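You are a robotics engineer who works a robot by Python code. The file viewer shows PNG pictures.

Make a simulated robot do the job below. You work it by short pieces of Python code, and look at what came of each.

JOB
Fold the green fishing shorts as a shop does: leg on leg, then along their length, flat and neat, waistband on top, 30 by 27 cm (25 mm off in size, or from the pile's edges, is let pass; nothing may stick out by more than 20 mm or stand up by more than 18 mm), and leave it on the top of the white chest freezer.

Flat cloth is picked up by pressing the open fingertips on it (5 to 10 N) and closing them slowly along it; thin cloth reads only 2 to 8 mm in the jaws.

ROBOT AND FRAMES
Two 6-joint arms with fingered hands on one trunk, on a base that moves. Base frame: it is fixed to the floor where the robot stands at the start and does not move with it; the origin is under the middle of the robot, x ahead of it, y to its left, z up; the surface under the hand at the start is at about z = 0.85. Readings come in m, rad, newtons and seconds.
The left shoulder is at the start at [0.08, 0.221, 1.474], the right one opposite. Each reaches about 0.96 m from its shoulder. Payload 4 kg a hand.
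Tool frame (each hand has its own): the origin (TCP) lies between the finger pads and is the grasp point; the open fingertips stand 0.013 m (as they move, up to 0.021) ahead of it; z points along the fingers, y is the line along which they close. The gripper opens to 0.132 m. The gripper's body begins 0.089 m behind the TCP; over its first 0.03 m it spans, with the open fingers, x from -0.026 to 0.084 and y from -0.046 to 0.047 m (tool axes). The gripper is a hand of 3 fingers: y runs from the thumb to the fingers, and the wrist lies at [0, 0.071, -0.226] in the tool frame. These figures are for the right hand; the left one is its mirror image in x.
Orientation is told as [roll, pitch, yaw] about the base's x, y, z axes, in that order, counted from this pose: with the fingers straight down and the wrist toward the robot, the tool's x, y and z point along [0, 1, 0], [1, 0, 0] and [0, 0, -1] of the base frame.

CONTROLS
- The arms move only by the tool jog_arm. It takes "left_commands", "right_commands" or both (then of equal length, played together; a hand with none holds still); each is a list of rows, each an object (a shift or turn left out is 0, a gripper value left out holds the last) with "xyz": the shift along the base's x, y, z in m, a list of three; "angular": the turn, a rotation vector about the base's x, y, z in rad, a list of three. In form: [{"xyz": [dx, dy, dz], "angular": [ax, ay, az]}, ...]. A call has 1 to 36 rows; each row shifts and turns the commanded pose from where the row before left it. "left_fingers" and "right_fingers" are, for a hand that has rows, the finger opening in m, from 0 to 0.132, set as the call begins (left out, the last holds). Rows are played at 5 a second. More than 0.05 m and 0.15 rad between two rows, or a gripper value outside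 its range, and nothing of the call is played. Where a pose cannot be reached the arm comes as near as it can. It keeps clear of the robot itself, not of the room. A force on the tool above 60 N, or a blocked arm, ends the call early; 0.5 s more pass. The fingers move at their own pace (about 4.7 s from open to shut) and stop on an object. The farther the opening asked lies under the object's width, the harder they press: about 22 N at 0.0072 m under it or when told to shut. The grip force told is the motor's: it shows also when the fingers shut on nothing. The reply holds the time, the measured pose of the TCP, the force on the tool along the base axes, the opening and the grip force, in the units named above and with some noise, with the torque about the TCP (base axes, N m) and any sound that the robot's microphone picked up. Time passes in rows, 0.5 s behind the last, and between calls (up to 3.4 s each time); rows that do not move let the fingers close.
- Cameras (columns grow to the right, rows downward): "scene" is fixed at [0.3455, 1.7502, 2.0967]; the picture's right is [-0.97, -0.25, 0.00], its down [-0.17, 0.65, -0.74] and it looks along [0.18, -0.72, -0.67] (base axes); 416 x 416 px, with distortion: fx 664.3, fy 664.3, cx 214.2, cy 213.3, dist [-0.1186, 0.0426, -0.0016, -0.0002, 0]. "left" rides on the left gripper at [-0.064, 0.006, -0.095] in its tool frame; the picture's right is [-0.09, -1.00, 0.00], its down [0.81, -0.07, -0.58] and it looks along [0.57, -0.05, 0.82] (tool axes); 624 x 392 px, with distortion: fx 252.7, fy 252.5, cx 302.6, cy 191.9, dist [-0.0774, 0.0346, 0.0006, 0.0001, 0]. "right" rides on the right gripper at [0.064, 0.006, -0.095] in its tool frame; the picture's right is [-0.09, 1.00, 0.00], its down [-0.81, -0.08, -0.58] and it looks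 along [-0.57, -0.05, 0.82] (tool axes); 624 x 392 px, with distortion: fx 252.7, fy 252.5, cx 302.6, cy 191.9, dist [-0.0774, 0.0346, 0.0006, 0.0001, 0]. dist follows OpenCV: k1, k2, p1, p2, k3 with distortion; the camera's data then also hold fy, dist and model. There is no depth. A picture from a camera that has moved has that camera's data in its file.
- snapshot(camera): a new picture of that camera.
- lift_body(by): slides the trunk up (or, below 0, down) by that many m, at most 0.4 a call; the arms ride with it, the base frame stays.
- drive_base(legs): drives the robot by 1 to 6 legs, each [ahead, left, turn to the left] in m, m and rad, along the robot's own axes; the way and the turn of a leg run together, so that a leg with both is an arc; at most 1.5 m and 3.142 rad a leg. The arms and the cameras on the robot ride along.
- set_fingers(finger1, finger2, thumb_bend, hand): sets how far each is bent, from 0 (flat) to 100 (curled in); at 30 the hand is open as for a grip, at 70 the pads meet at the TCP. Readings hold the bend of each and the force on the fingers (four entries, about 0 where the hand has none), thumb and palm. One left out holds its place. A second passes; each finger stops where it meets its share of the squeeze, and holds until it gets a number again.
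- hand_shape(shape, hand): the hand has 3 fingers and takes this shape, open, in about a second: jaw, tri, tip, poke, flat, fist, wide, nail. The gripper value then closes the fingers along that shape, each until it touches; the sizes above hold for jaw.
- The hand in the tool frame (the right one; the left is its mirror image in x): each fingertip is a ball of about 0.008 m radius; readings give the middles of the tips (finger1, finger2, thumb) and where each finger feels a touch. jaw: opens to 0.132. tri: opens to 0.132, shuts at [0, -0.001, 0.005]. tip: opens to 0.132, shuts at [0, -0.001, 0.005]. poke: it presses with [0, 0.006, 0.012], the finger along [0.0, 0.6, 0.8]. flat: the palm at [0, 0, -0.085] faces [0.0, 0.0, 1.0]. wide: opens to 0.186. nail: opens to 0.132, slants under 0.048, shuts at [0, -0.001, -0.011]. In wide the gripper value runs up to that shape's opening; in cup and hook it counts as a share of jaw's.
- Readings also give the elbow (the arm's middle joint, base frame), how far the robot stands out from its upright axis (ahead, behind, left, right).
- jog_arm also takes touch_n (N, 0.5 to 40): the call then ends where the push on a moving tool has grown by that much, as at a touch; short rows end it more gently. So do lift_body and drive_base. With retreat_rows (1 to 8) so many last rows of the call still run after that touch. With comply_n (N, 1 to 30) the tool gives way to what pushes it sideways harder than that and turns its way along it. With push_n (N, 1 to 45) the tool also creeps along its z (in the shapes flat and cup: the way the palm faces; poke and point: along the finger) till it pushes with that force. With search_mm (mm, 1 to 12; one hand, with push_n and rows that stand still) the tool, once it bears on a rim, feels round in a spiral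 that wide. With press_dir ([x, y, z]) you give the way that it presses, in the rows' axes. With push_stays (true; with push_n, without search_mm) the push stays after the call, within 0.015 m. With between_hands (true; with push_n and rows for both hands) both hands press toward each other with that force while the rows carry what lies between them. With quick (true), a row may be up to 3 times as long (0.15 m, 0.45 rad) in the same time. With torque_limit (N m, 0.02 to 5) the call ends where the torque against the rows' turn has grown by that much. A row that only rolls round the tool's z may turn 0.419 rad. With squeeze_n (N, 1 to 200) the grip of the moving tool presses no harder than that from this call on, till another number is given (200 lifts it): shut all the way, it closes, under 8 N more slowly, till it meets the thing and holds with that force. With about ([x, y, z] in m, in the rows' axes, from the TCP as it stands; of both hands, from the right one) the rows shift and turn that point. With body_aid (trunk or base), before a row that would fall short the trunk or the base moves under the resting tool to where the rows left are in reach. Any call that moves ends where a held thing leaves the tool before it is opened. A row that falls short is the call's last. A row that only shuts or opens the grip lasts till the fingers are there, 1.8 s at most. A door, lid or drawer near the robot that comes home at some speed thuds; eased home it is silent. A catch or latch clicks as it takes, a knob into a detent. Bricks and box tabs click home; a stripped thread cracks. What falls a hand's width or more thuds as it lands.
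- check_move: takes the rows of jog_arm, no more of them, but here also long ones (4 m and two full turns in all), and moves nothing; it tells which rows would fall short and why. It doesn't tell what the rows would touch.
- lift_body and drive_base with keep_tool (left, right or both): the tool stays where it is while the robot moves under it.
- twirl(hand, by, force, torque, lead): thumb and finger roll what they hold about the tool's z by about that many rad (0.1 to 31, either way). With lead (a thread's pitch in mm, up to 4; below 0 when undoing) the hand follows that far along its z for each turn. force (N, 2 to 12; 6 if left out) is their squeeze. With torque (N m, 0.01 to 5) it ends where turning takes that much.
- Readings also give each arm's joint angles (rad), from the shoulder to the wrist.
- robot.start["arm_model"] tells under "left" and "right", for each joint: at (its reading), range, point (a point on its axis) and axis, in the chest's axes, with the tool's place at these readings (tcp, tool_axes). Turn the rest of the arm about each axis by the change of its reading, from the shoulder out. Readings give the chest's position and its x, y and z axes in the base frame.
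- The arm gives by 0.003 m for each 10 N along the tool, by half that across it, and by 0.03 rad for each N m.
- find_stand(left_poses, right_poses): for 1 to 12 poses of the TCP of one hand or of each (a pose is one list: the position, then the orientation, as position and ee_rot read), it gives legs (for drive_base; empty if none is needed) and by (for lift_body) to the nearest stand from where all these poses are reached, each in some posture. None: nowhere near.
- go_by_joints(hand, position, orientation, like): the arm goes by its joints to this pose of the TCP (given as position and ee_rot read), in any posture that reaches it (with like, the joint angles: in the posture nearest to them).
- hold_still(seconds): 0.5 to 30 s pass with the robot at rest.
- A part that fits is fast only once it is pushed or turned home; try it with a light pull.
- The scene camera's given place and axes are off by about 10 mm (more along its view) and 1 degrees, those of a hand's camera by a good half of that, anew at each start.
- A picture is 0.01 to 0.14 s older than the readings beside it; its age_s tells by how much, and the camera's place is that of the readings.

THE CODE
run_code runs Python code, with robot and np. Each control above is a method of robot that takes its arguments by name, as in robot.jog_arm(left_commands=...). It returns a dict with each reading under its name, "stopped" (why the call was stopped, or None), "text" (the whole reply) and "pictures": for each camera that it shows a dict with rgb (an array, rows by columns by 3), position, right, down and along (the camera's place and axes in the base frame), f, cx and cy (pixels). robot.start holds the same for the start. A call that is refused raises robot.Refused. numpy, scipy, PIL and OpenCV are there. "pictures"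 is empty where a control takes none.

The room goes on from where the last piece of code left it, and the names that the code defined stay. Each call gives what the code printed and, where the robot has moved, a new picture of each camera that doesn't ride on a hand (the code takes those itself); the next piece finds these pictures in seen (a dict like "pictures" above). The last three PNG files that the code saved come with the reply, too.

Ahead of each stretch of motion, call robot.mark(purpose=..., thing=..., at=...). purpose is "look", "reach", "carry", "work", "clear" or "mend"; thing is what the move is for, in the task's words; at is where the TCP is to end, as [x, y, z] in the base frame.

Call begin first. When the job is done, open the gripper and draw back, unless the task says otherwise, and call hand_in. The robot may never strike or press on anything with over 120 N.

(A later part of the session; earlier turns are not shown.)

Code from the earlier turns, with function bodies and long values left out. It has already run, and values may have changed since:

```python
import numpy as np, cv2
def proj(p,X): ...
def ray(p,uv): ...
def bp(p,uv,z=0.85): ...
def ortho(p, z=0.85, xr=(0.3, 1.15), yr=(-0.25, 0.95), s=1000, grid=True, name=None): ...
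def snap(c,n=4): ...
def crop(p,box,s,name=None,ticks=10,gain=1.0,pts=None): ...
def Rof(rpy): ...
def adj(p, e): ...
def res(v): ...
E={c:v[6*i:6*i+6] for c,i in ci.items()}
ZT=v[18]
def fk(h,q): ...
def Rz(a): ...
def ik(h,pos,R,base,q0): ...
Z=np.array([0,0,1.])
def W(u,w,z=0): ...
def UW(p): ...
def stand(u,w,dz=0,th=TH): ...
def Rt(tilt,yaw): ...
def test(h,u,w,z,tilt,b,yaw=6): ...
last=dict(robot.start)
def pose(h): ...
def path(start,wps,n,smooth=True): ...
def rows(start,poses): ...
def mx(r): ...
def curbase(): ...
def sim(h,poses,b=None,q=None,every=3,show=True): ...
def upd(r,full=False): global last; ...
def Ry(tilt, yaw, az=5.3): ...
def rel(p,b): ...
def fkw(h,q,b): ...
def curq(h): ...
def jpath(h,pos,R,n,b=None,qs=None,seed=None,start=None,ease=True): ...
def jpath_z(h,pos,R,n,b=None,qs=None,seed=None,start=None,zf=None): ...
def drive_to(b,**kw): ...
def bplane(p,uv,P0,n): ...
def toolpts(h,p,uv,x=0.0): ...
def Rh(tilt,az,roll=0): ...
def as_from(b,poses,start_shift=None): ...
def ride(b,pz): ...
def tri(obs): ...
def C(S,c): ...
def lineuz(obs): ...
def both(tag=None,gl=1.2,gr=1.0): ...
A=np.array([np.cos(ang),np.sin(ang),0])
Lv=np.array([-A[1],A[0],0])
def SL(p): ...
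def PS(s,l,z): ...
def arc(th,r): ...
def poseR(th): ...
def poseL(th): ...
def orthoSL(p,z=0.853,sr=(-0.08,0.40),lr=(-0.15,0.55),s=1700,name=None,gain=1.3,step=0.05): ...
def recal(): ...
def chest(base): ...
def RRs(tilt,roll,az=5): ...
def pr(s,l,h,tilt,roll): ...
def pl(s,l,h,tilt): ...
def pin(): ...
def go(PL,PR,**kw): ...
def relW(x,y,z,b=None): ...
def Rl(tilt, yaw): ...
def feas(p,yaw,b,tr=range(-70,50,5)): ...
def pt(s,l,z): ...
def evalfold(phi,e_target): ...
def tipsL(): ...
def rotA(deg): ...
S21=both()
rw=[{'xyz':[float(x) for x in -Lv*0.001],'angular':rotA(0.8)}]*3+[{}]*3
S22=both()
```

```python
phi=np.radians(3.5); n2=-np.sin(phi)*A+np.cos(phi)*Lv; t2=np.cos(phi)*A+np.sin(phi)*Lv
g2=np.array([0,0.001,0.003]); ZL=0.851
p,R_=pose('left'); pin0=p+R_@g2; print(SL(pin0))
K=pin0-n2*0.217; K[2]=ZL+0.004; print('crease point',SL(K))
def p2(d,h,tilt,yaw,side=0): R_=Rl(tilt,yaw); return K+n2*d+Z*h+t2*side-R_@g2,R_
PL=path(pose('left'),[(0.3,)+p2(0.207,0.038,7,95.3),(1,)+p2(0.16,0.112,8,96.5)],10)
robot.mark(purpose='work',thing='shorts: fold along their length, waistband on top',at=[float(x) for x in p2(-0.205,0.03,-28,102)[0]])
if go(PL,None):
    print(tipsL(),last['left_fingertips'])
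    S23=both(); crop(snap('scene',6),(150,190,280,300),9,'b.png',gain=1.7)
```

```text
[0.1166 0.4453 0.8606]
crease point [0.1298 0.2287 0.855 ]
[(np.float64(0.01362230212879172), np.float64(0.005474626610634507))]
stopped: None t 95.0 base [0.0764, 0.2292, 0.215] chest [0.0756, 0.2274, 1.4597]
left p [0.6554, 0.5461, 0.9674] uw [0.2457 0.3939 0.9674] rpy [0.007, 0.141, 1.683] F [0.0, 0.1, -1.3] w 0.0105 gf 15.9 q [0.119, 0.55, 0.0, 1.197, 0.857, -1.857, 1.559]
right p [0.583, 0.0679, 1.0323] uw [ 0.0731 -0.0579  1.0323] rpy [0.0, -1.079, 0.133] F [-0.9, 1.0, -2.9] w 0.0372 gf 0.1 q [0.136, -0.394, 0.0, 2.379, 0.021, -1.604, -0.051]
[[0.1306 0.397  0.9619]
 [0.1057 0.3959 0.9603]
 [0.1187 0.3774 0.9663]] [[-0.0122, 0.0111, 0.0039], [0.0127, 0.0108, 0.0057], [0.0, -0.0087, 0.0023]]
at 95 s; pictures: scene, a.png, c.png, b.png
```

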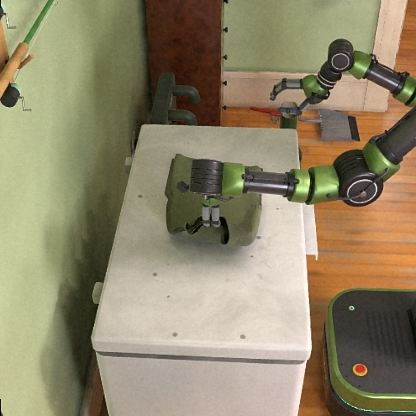

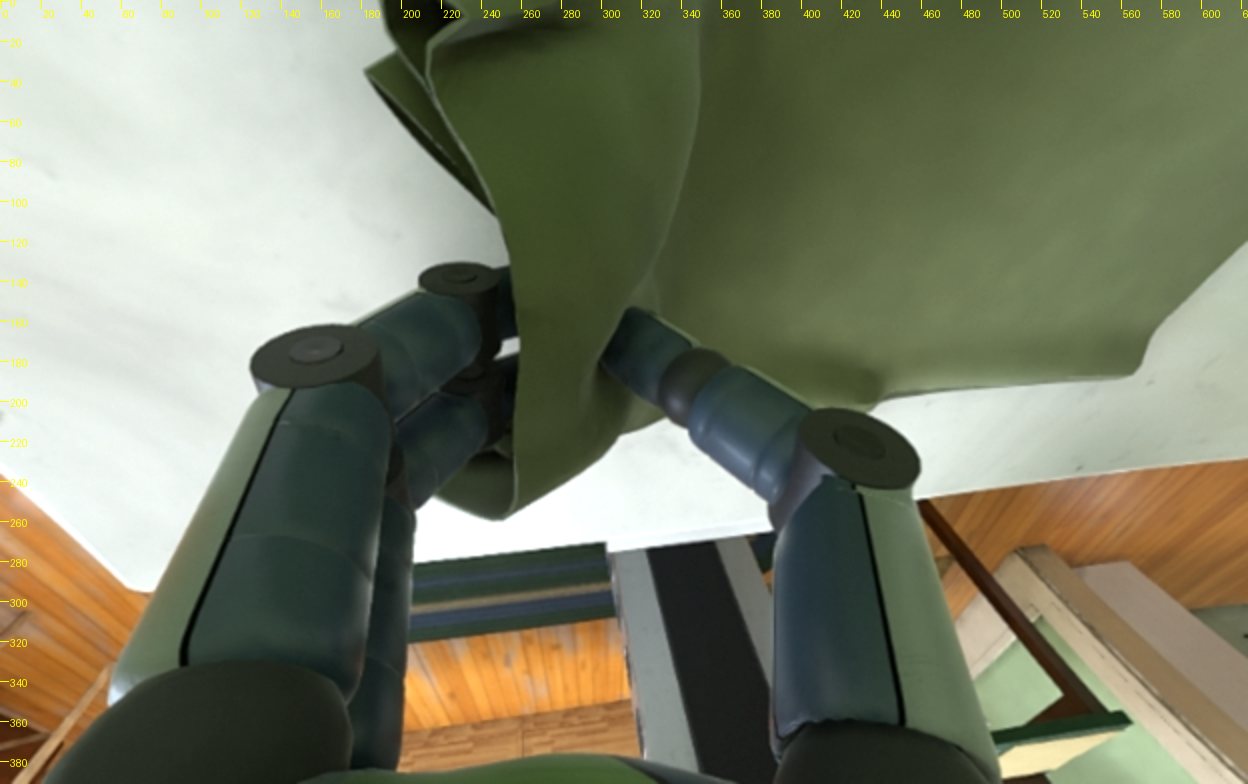

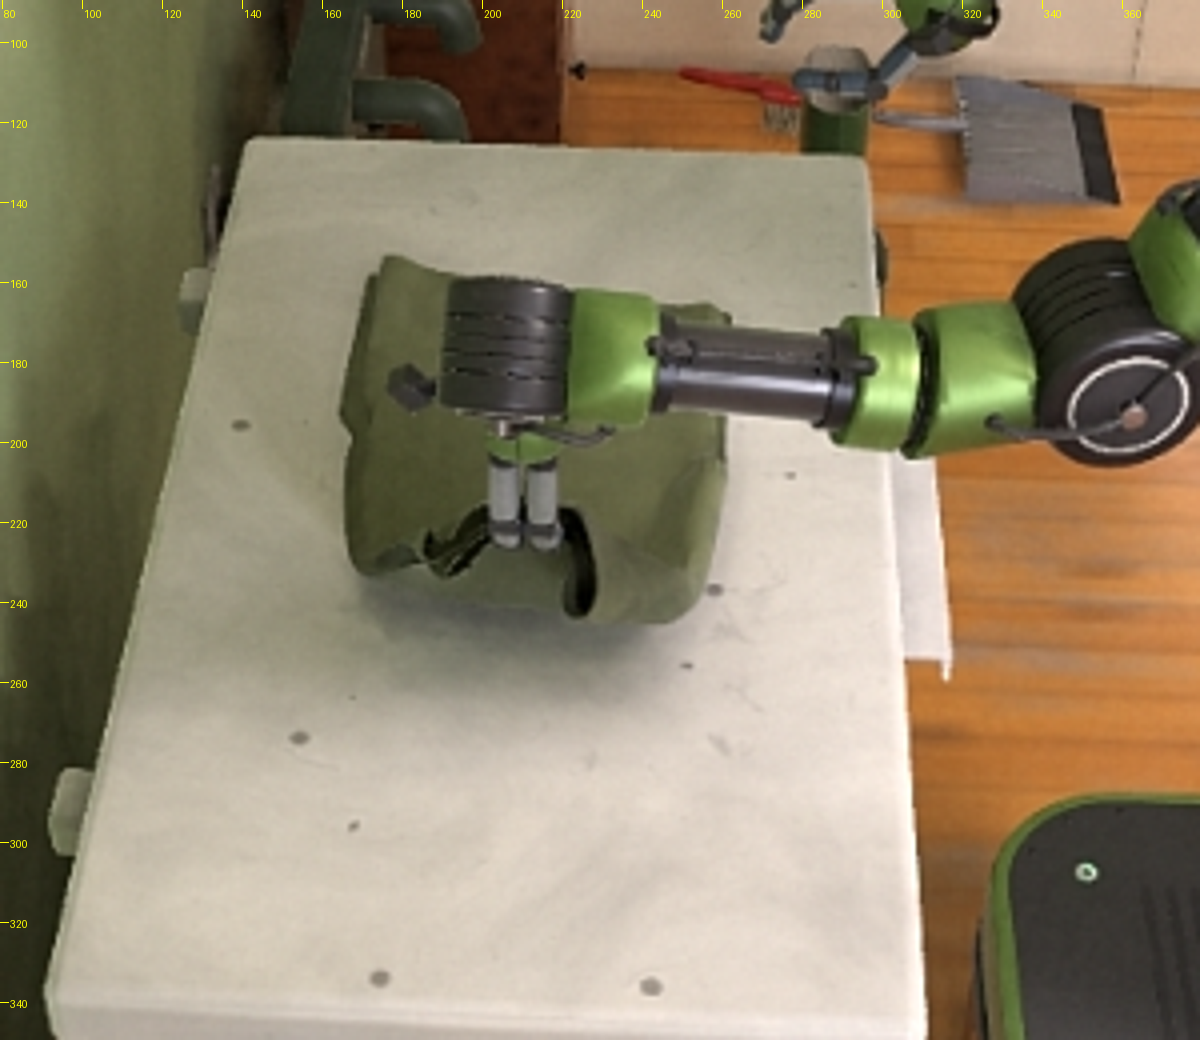

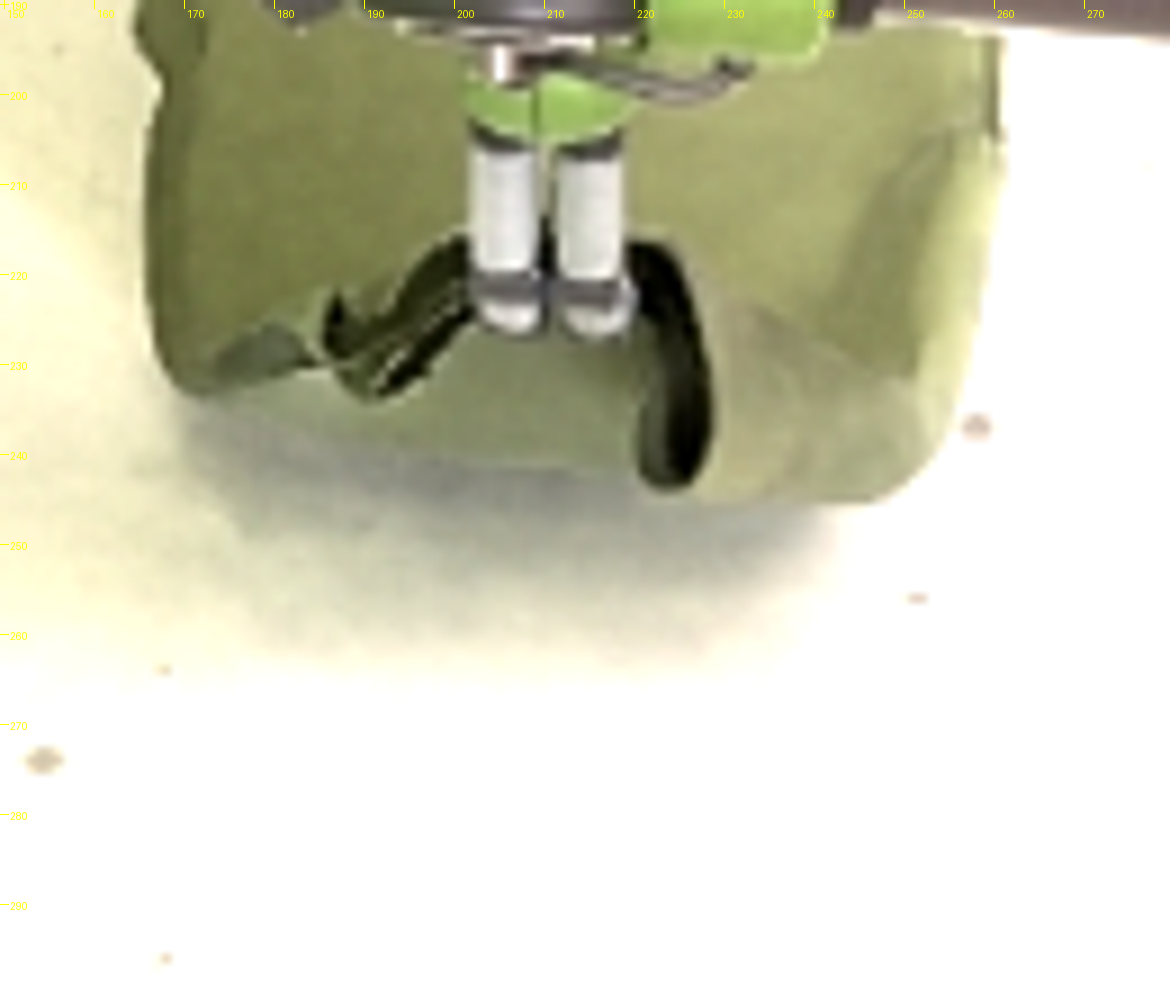

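```python
PL=path(pose('left'),[(0.38,)+p2(0.095,0.168,5,97.5),(0.7,)+p2(0.03,0.203,0,98.5),(0.85,)+p2(-0.005,0.208,-3,99),(1,)+p2(-0.04,0.194,-8,99.5)],16)
if go(PL,None):
    S24=both()
    recal(); b=stand(-0.385,0.0,curbase()[3]); sim('left',[pose('left')],b=b)
    print([feas(p2(d,h,0,102)[0],102,b) for d,h in [(-0.1,0.14),(-0.16,0.08),(-0.2,0.035),(-0.23,0.03)]])
```

```text
[(np.float64(0.017061294773267306), np.float64(0.03654226413985541))]
stopped: None t 99.3 base [0.0764, 0.2292, 0.215] chest [0.0758, 0.2266, 1.4597]
left p [0.688, 0.349, 1.0525] uw [0.2356 0.1944 1.0525] rpy [-0.005, -0.141, 1.737] F [0.4, 0.5, -1.0] w 0.0096 gf 15.9 q [-0.342, 0.632, 0.0, 1.368, 0.543, -1.782, 2.035]
right p [0.5831, 0.0674, 1.0321] uw [ 0.0731 -0.0584  1.0321] rpy [0.002, -1.079, 0.133] F [-0.9, 1.1, -3.1] w 0.0372 gf 0.0 q [0.136, -0.394, 0.0, 2.379, 0.021, -1.604, -0.051]
{'left': (array([ 0.0244, -0.0018,  1.4777]), array([-0.0001,  0.0199,  0.002 ])), 'right': (array([ 0.0239, -0.0014,  1.4773]), array([-0.0001,  0.0179, -0.    ]))}
left 0 [0.236 0.194 1.052] q [ 0.02  0.54  1.53  0.62 -2.01  1.79] err 0.004 marg 0.00 elb [-0.08  0.22  1.16] wr [0.24 0.23 1.28]
[[-70, 45], [-65, 45], [-50, 45], [-45, 45]]
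at 100 s; pictures: scene, a.png, b.png, c.png
```

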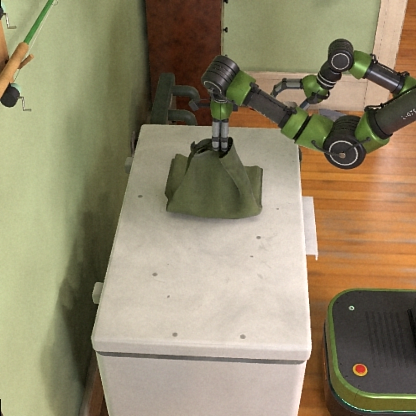

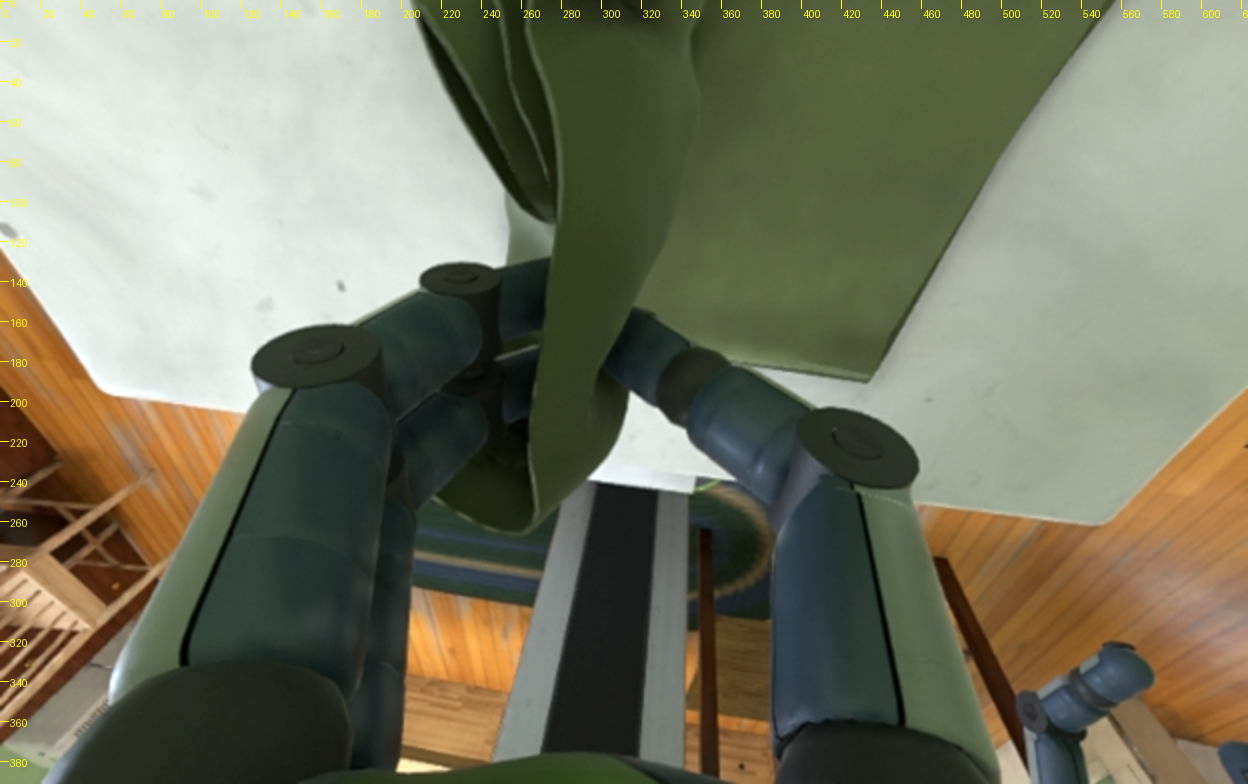

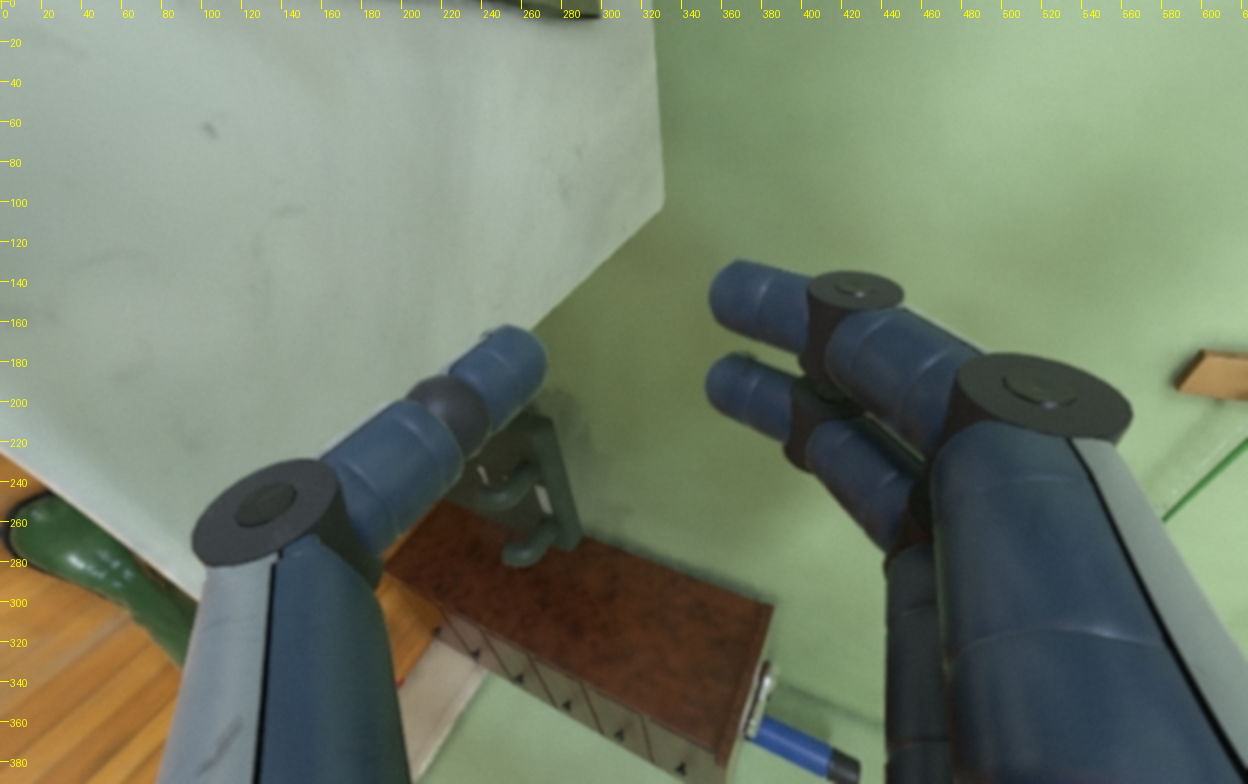

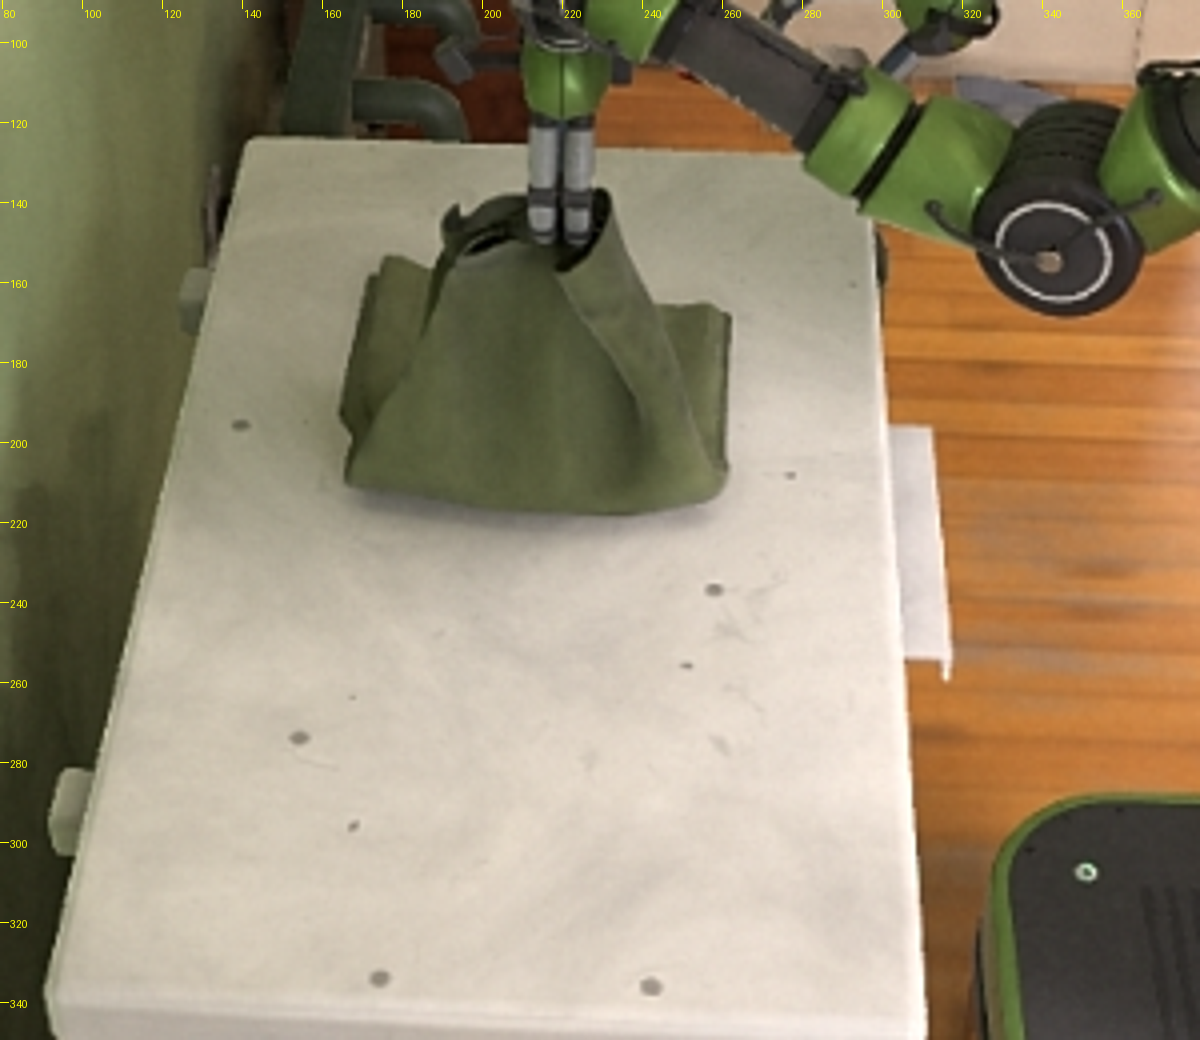

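```python
sc=C(S24,'scene')
def edge(sc,uv,z): return SL(bp(sc,uv,z))[:,:2].round(3).tolist()
print('fold edge',edge(sc,[(168,211),(190,215),(210,217),(235,218),(256,214)],ZL+0.008))
PL=path(pose('left'),[(1,)+p2(-0.09,0.147,-17,100.5)],6)
if go(PL,None):
    b=stand(-0.385,0.005,curbase()[3]); sim('left',[pose('left')],b=b)
    drive_to(b,keep_tool='left'); recal()
    S25=both()
```

```text
fold edge [[0.266, 0.259], [0.203, 0.264], [0.147, 0.263], [0.079, 0.254], [0.024, 0.227]]
[(np.float64(0.011548699952582238), np.float64(0.02613888231803538))]
stopped: None t 102.4 base [0.0764, 0.2292, 0.215] chest [0.0759, 0.2261, 1.4597]
left p [0.6953, 0.2995, 1.0044] uw [0.2321 0.1445 1.0044] rpy [-0.004, -0.293, 1.759] F [-0.1, -0.4, -0.7] w 0.0093 gf 16.0 q [-0.476, 0.689, 0.0, 1.131, 0.361, -1.628, 2.075]
right p [0.5832, 0.067, 1.032] uw [ 0.0731 -0.0588  1.032 ] rpy [0.002, -1.079, 0.131] F [-1.1, 1.1, -2.9] w 0.0372 gf 0.0 q [0.136, -0.394, 0.0, 2.379, 0.021, -1.604, -0.051]
left 0 [0.232 0.145 1.004] q [-0.14  0.5   1.46  0.42 -1.88  1.83] err 0.000 marg 0.13 elb [-0.1   0.19  1.15] wr [0.23 0.15 1.24]
leg [ 0.0025 -0.2027] -0.00032450200469744117
stopped: None t 107.2 base [0.1182, 0.032, 0.215] chest [0.1206, 0.0336, 1.4597]
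left p [0.6944, 0.3053, 1.0039] uw [0.2325 0.1504 1.0039] rpy [-0.002, -0.3, 1.758] F [0.1, -0.3, -0.6] w 0.0093 gf 16.1 q [-0.143, 0.501, 0.0, 1.454, 0.415, -1.878, 1.827]
right p [0.6281, -0.1258, 1.0322] uw [ 0.0759 -0.2567  1.0322] rpy [0.0, -1.079, 0.134] F [-0.6, 1.1, -2.6] w 0.0372 gf 0.0 q [0.136, -0.394, 0.0, 2.379, 0.021, -1.604, -0.051]
{'left': (array([0.0274, 0.003 , 1.4766]), array([-0.0014,  0.0182,  0.0004])), 'right': (array([0.0282, 0.0025, 1.4772]), array([-0.0011,  0.018 , -0.0008]))}
at 107 s; pictures: scene, a.png, b.png, c.png
```

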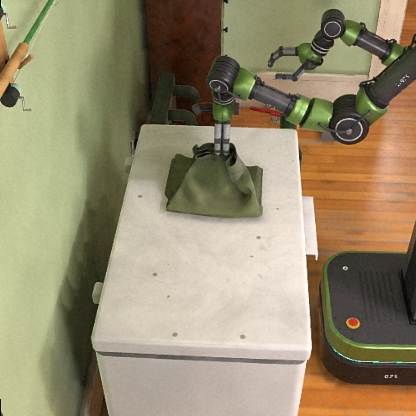

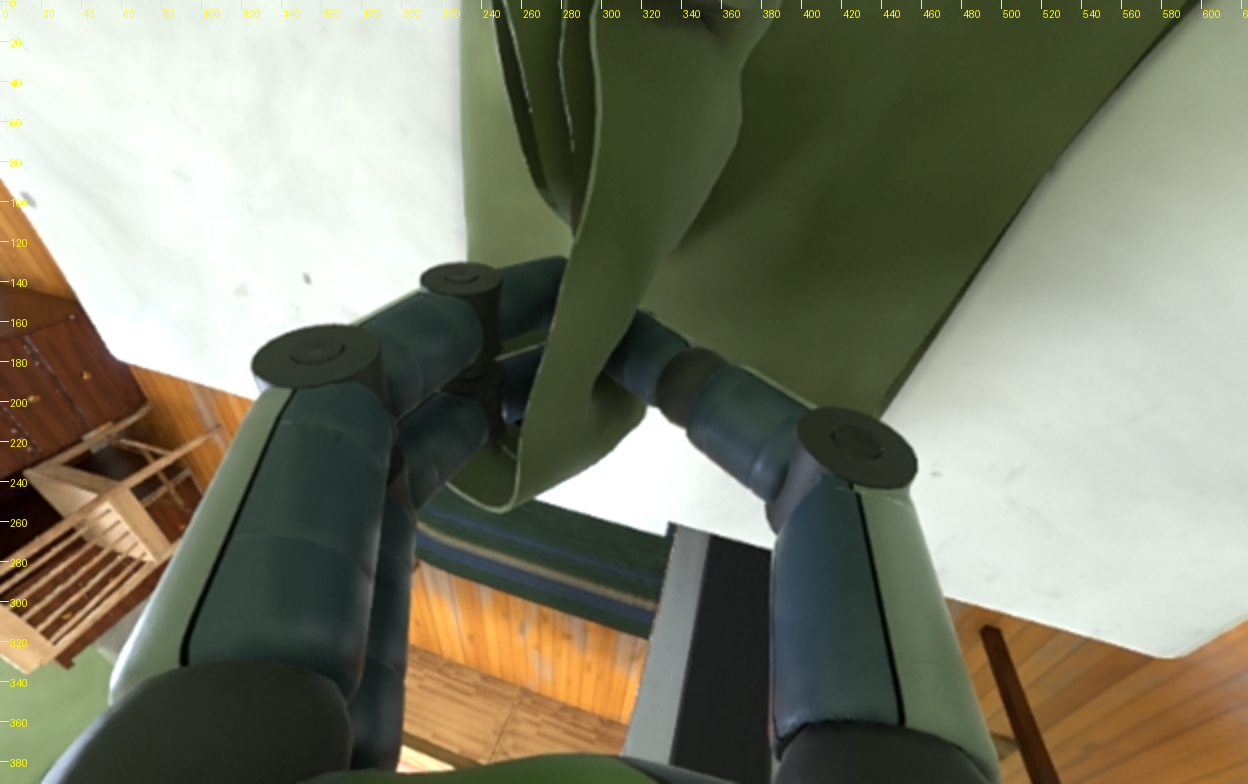

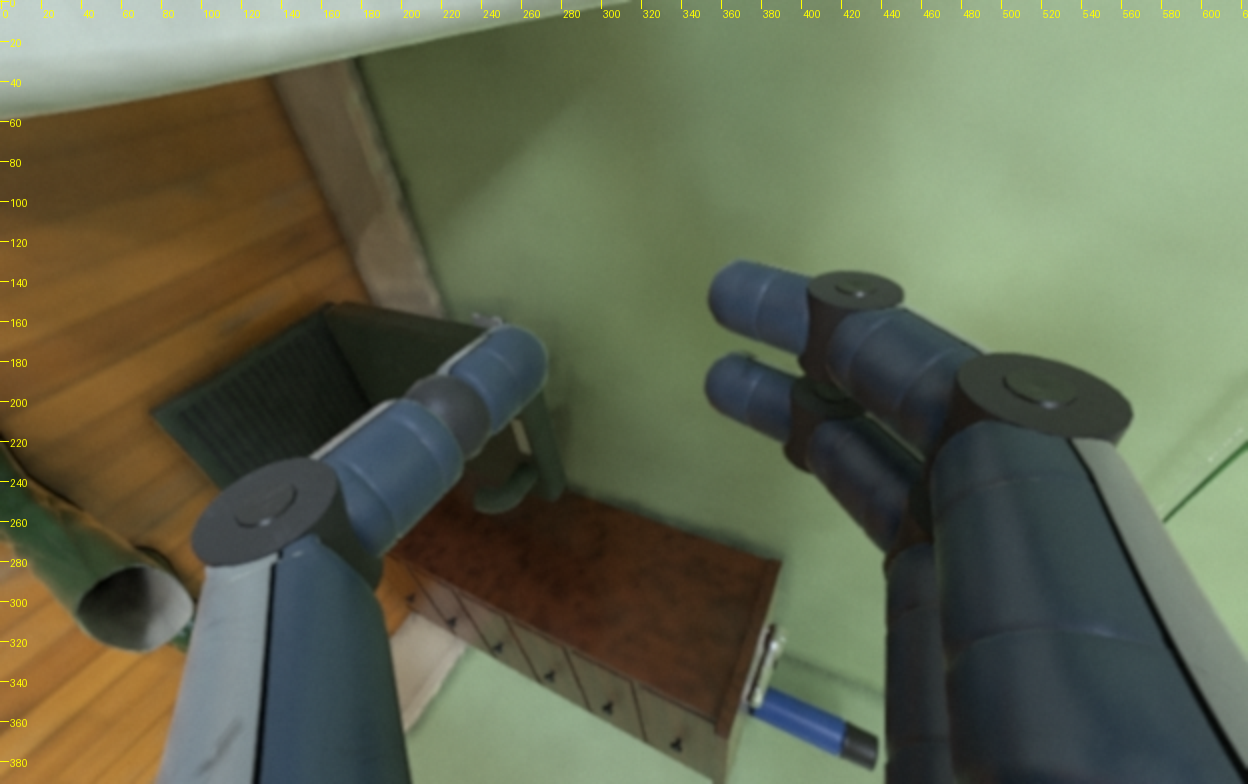

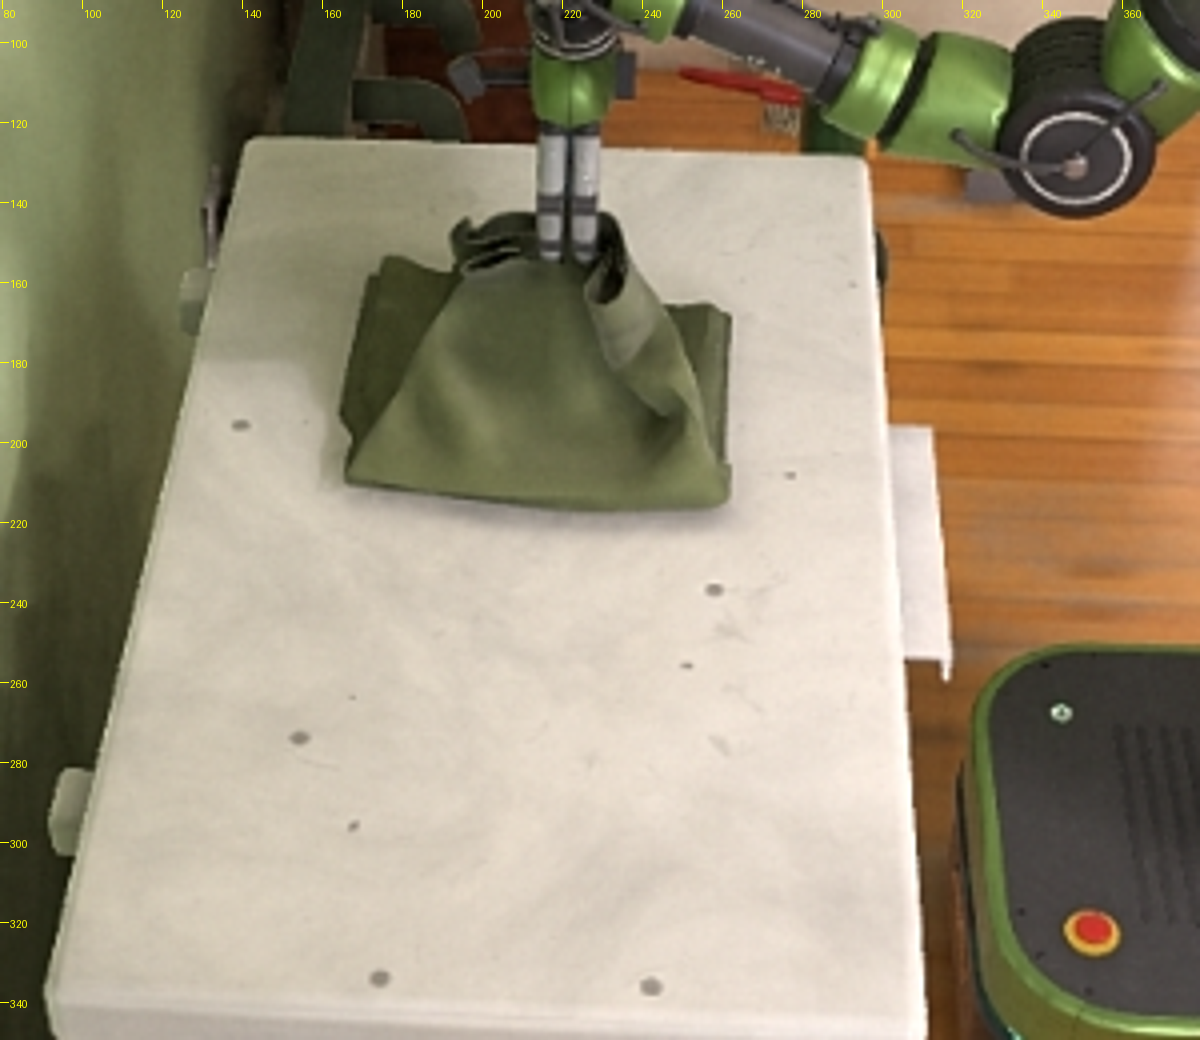

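```python
def fold_edge(S=None):
    S=S or snap('scene',4); sc=adj(S,E['scene']); im=S['rgb'].astype(float)
    gr=(im[...,1]-im[...,2])/(im.sum(-1)+1); out=[]
    for u in (172,190,210,230,250,256):
        col=gr[170:240,u-1:u+2].mean(1); thr=(np.median(col[-12:])+np.percentile(col,75))/2
        i=np.max(np.where(col>thr)[0]); v=170+i+(col[i]-thr)/(col[i]-col[i+1])
        out.append(SL(bp(sc,[(u,v)],ZT+0.007))[0,:2])
    return np.round(out,3).tolist()
print(fold_edge())
PL=path(pose('left'),[(1,)+p2(-0.145,0.122,-28,101.5)],8)
if go(PL,None):
    print(fold_edge()); S26=both()
```

```text
[[0.257, 0.25], [0.205, 0.253], [0.149, 0.253], [0.093, 0.25], [0.039, 0.235], [0.023, 0.232]]
[(np.float64(0.008266432576517543), np.float64(0.023654901474533932))]
stopped: None t 109.2 base [0.1183, 0.0321, 0.215] chest [0.1209, 0.0324, 1.4597]
left p [0.7038, 0.2441, 0.9793] uw [0.2286 0.0886 0.9793] rpy [0.004, -0.49, 1.773] F [-0.3, 0.0, -0.6] w 0.0093 gf 15.9 q [-0.33, 0.541, 0.0, 1.3, 0.202, -1.772, 1.936]
right p [0.6283, -0.1265, 1.032] uw [ 0.0759 -0.2574  1.032 ] rpy [0.002, -1.078, 0.133] F [-0.8, 1.4, -2.5] w 0.0372 gf 0.0 q [0.136, -0.394, 0.0, 2.379, 0.021, -1.604, -0.051]
[[0.26, 0.235], [0.209, 0.234], [0.153, 0.231], [0.097, 0.223], [0.042, 0.212], [0.026, 0.21]]
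at 110 s; pictures: scene, a.png, b.png, c.png
```

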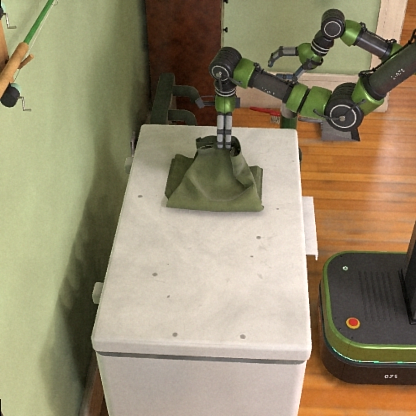

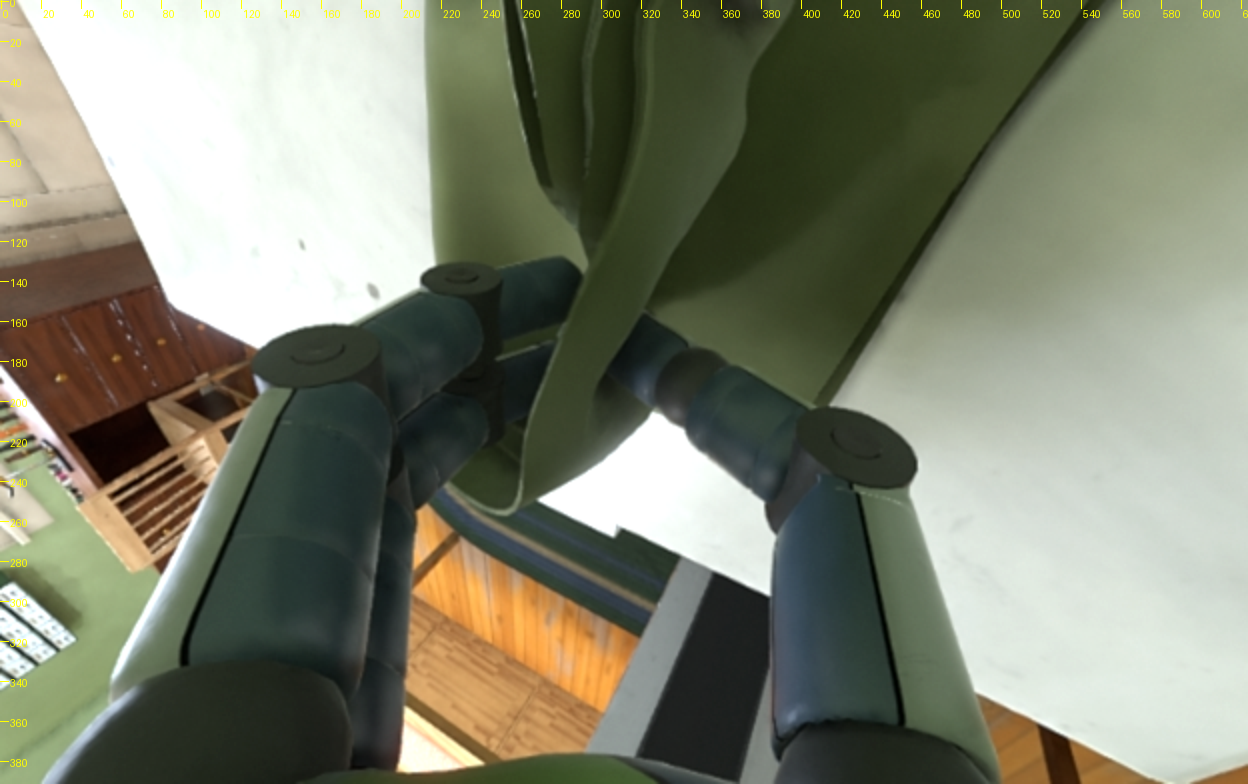

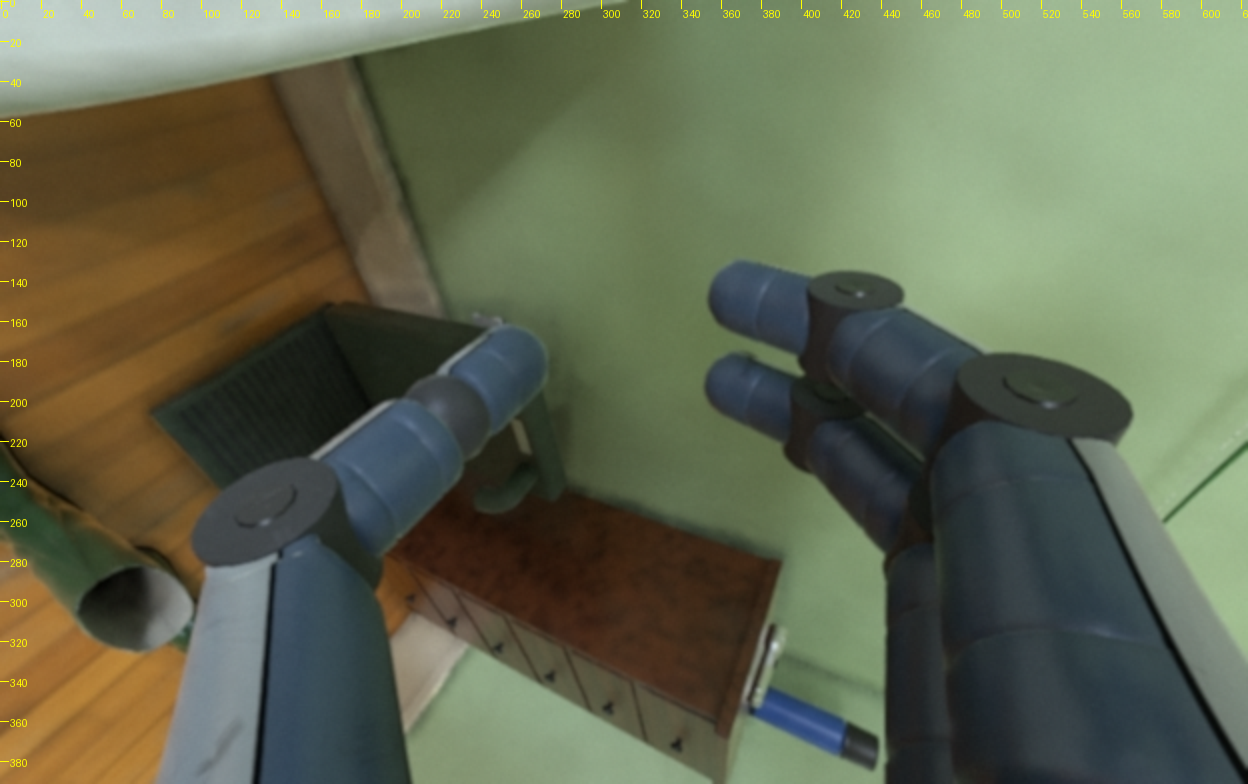

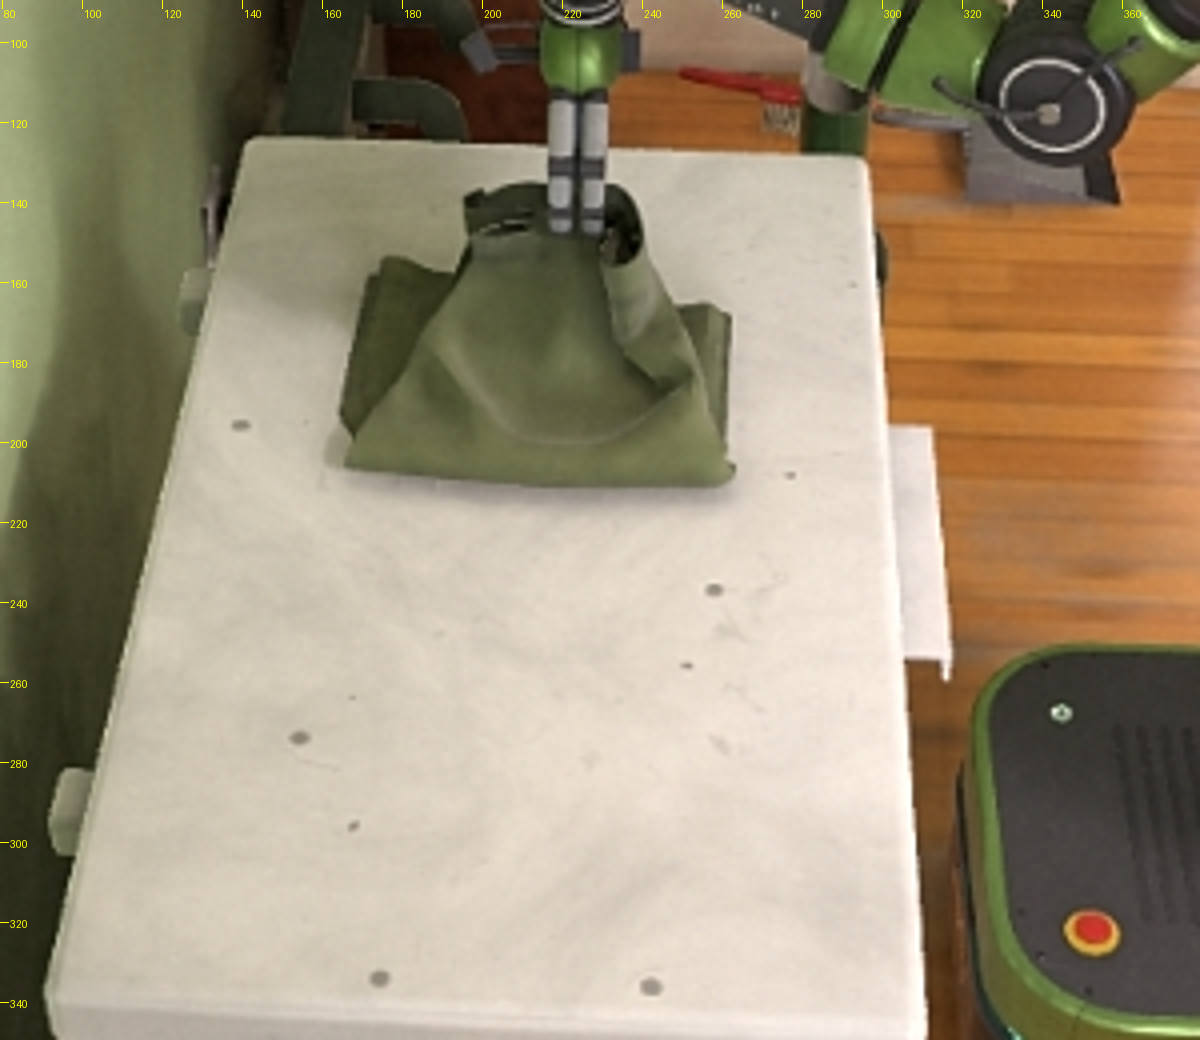

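```python
PL=path(pose('left'),[(0.4,)+p2(-0.169,0.086,-33,102,-0.001),(0.75,)+p2(-0.187,0.054,-37,102,-0.002),(1,)+p2(-0.196,0.034,-40,102,-0.003)],12)
if go(PL,None):
    print(fold_edge(),tipsL()); S27=both()
```

```text
[(np.float64(0.0091356829808357), np.float64(0.01795512328520147))]
stopped: None t 112.7 base [0.1183, 0.0321, 0.215] chest [0.121, 0.032, 1.4597]
left p [0.7089, 0.1932, 0.8902] uw [0.2228 0.0377 0.8902] rpy [0.0, -0.698, 1.78] F [0.2, -1.1, 0.5] w 0.0093 gf 16.4 q [-0.487, 0.675, 0.0, 0.77, 0.0, -1.442, 2.051]
right p [0.6283, -0.1268, 1.0319] uw [ 0.0759 -0.2577  1.0319] rpy [0.003, -1.078, 0.131] F [-0.9, 1.2, -2.6] w 0.0372 gf 0.1 q [0.136, -0.394, 0.0, 2.379, 0.021, -1.604, -0.051]
[[0.26, 0.235], [0.209, 0.232], [0.153, 0.229], [0.098, 0.22], [0.042, 0.211], [0.026, 0.209]] [[0.1501 0.0423 0.8943]
 [0.1253 0.0403 0.8928]
 [0.1397 0.0251 0.8834]]
at 113 s; pictures: scene, a.png, b.png, c.png
```

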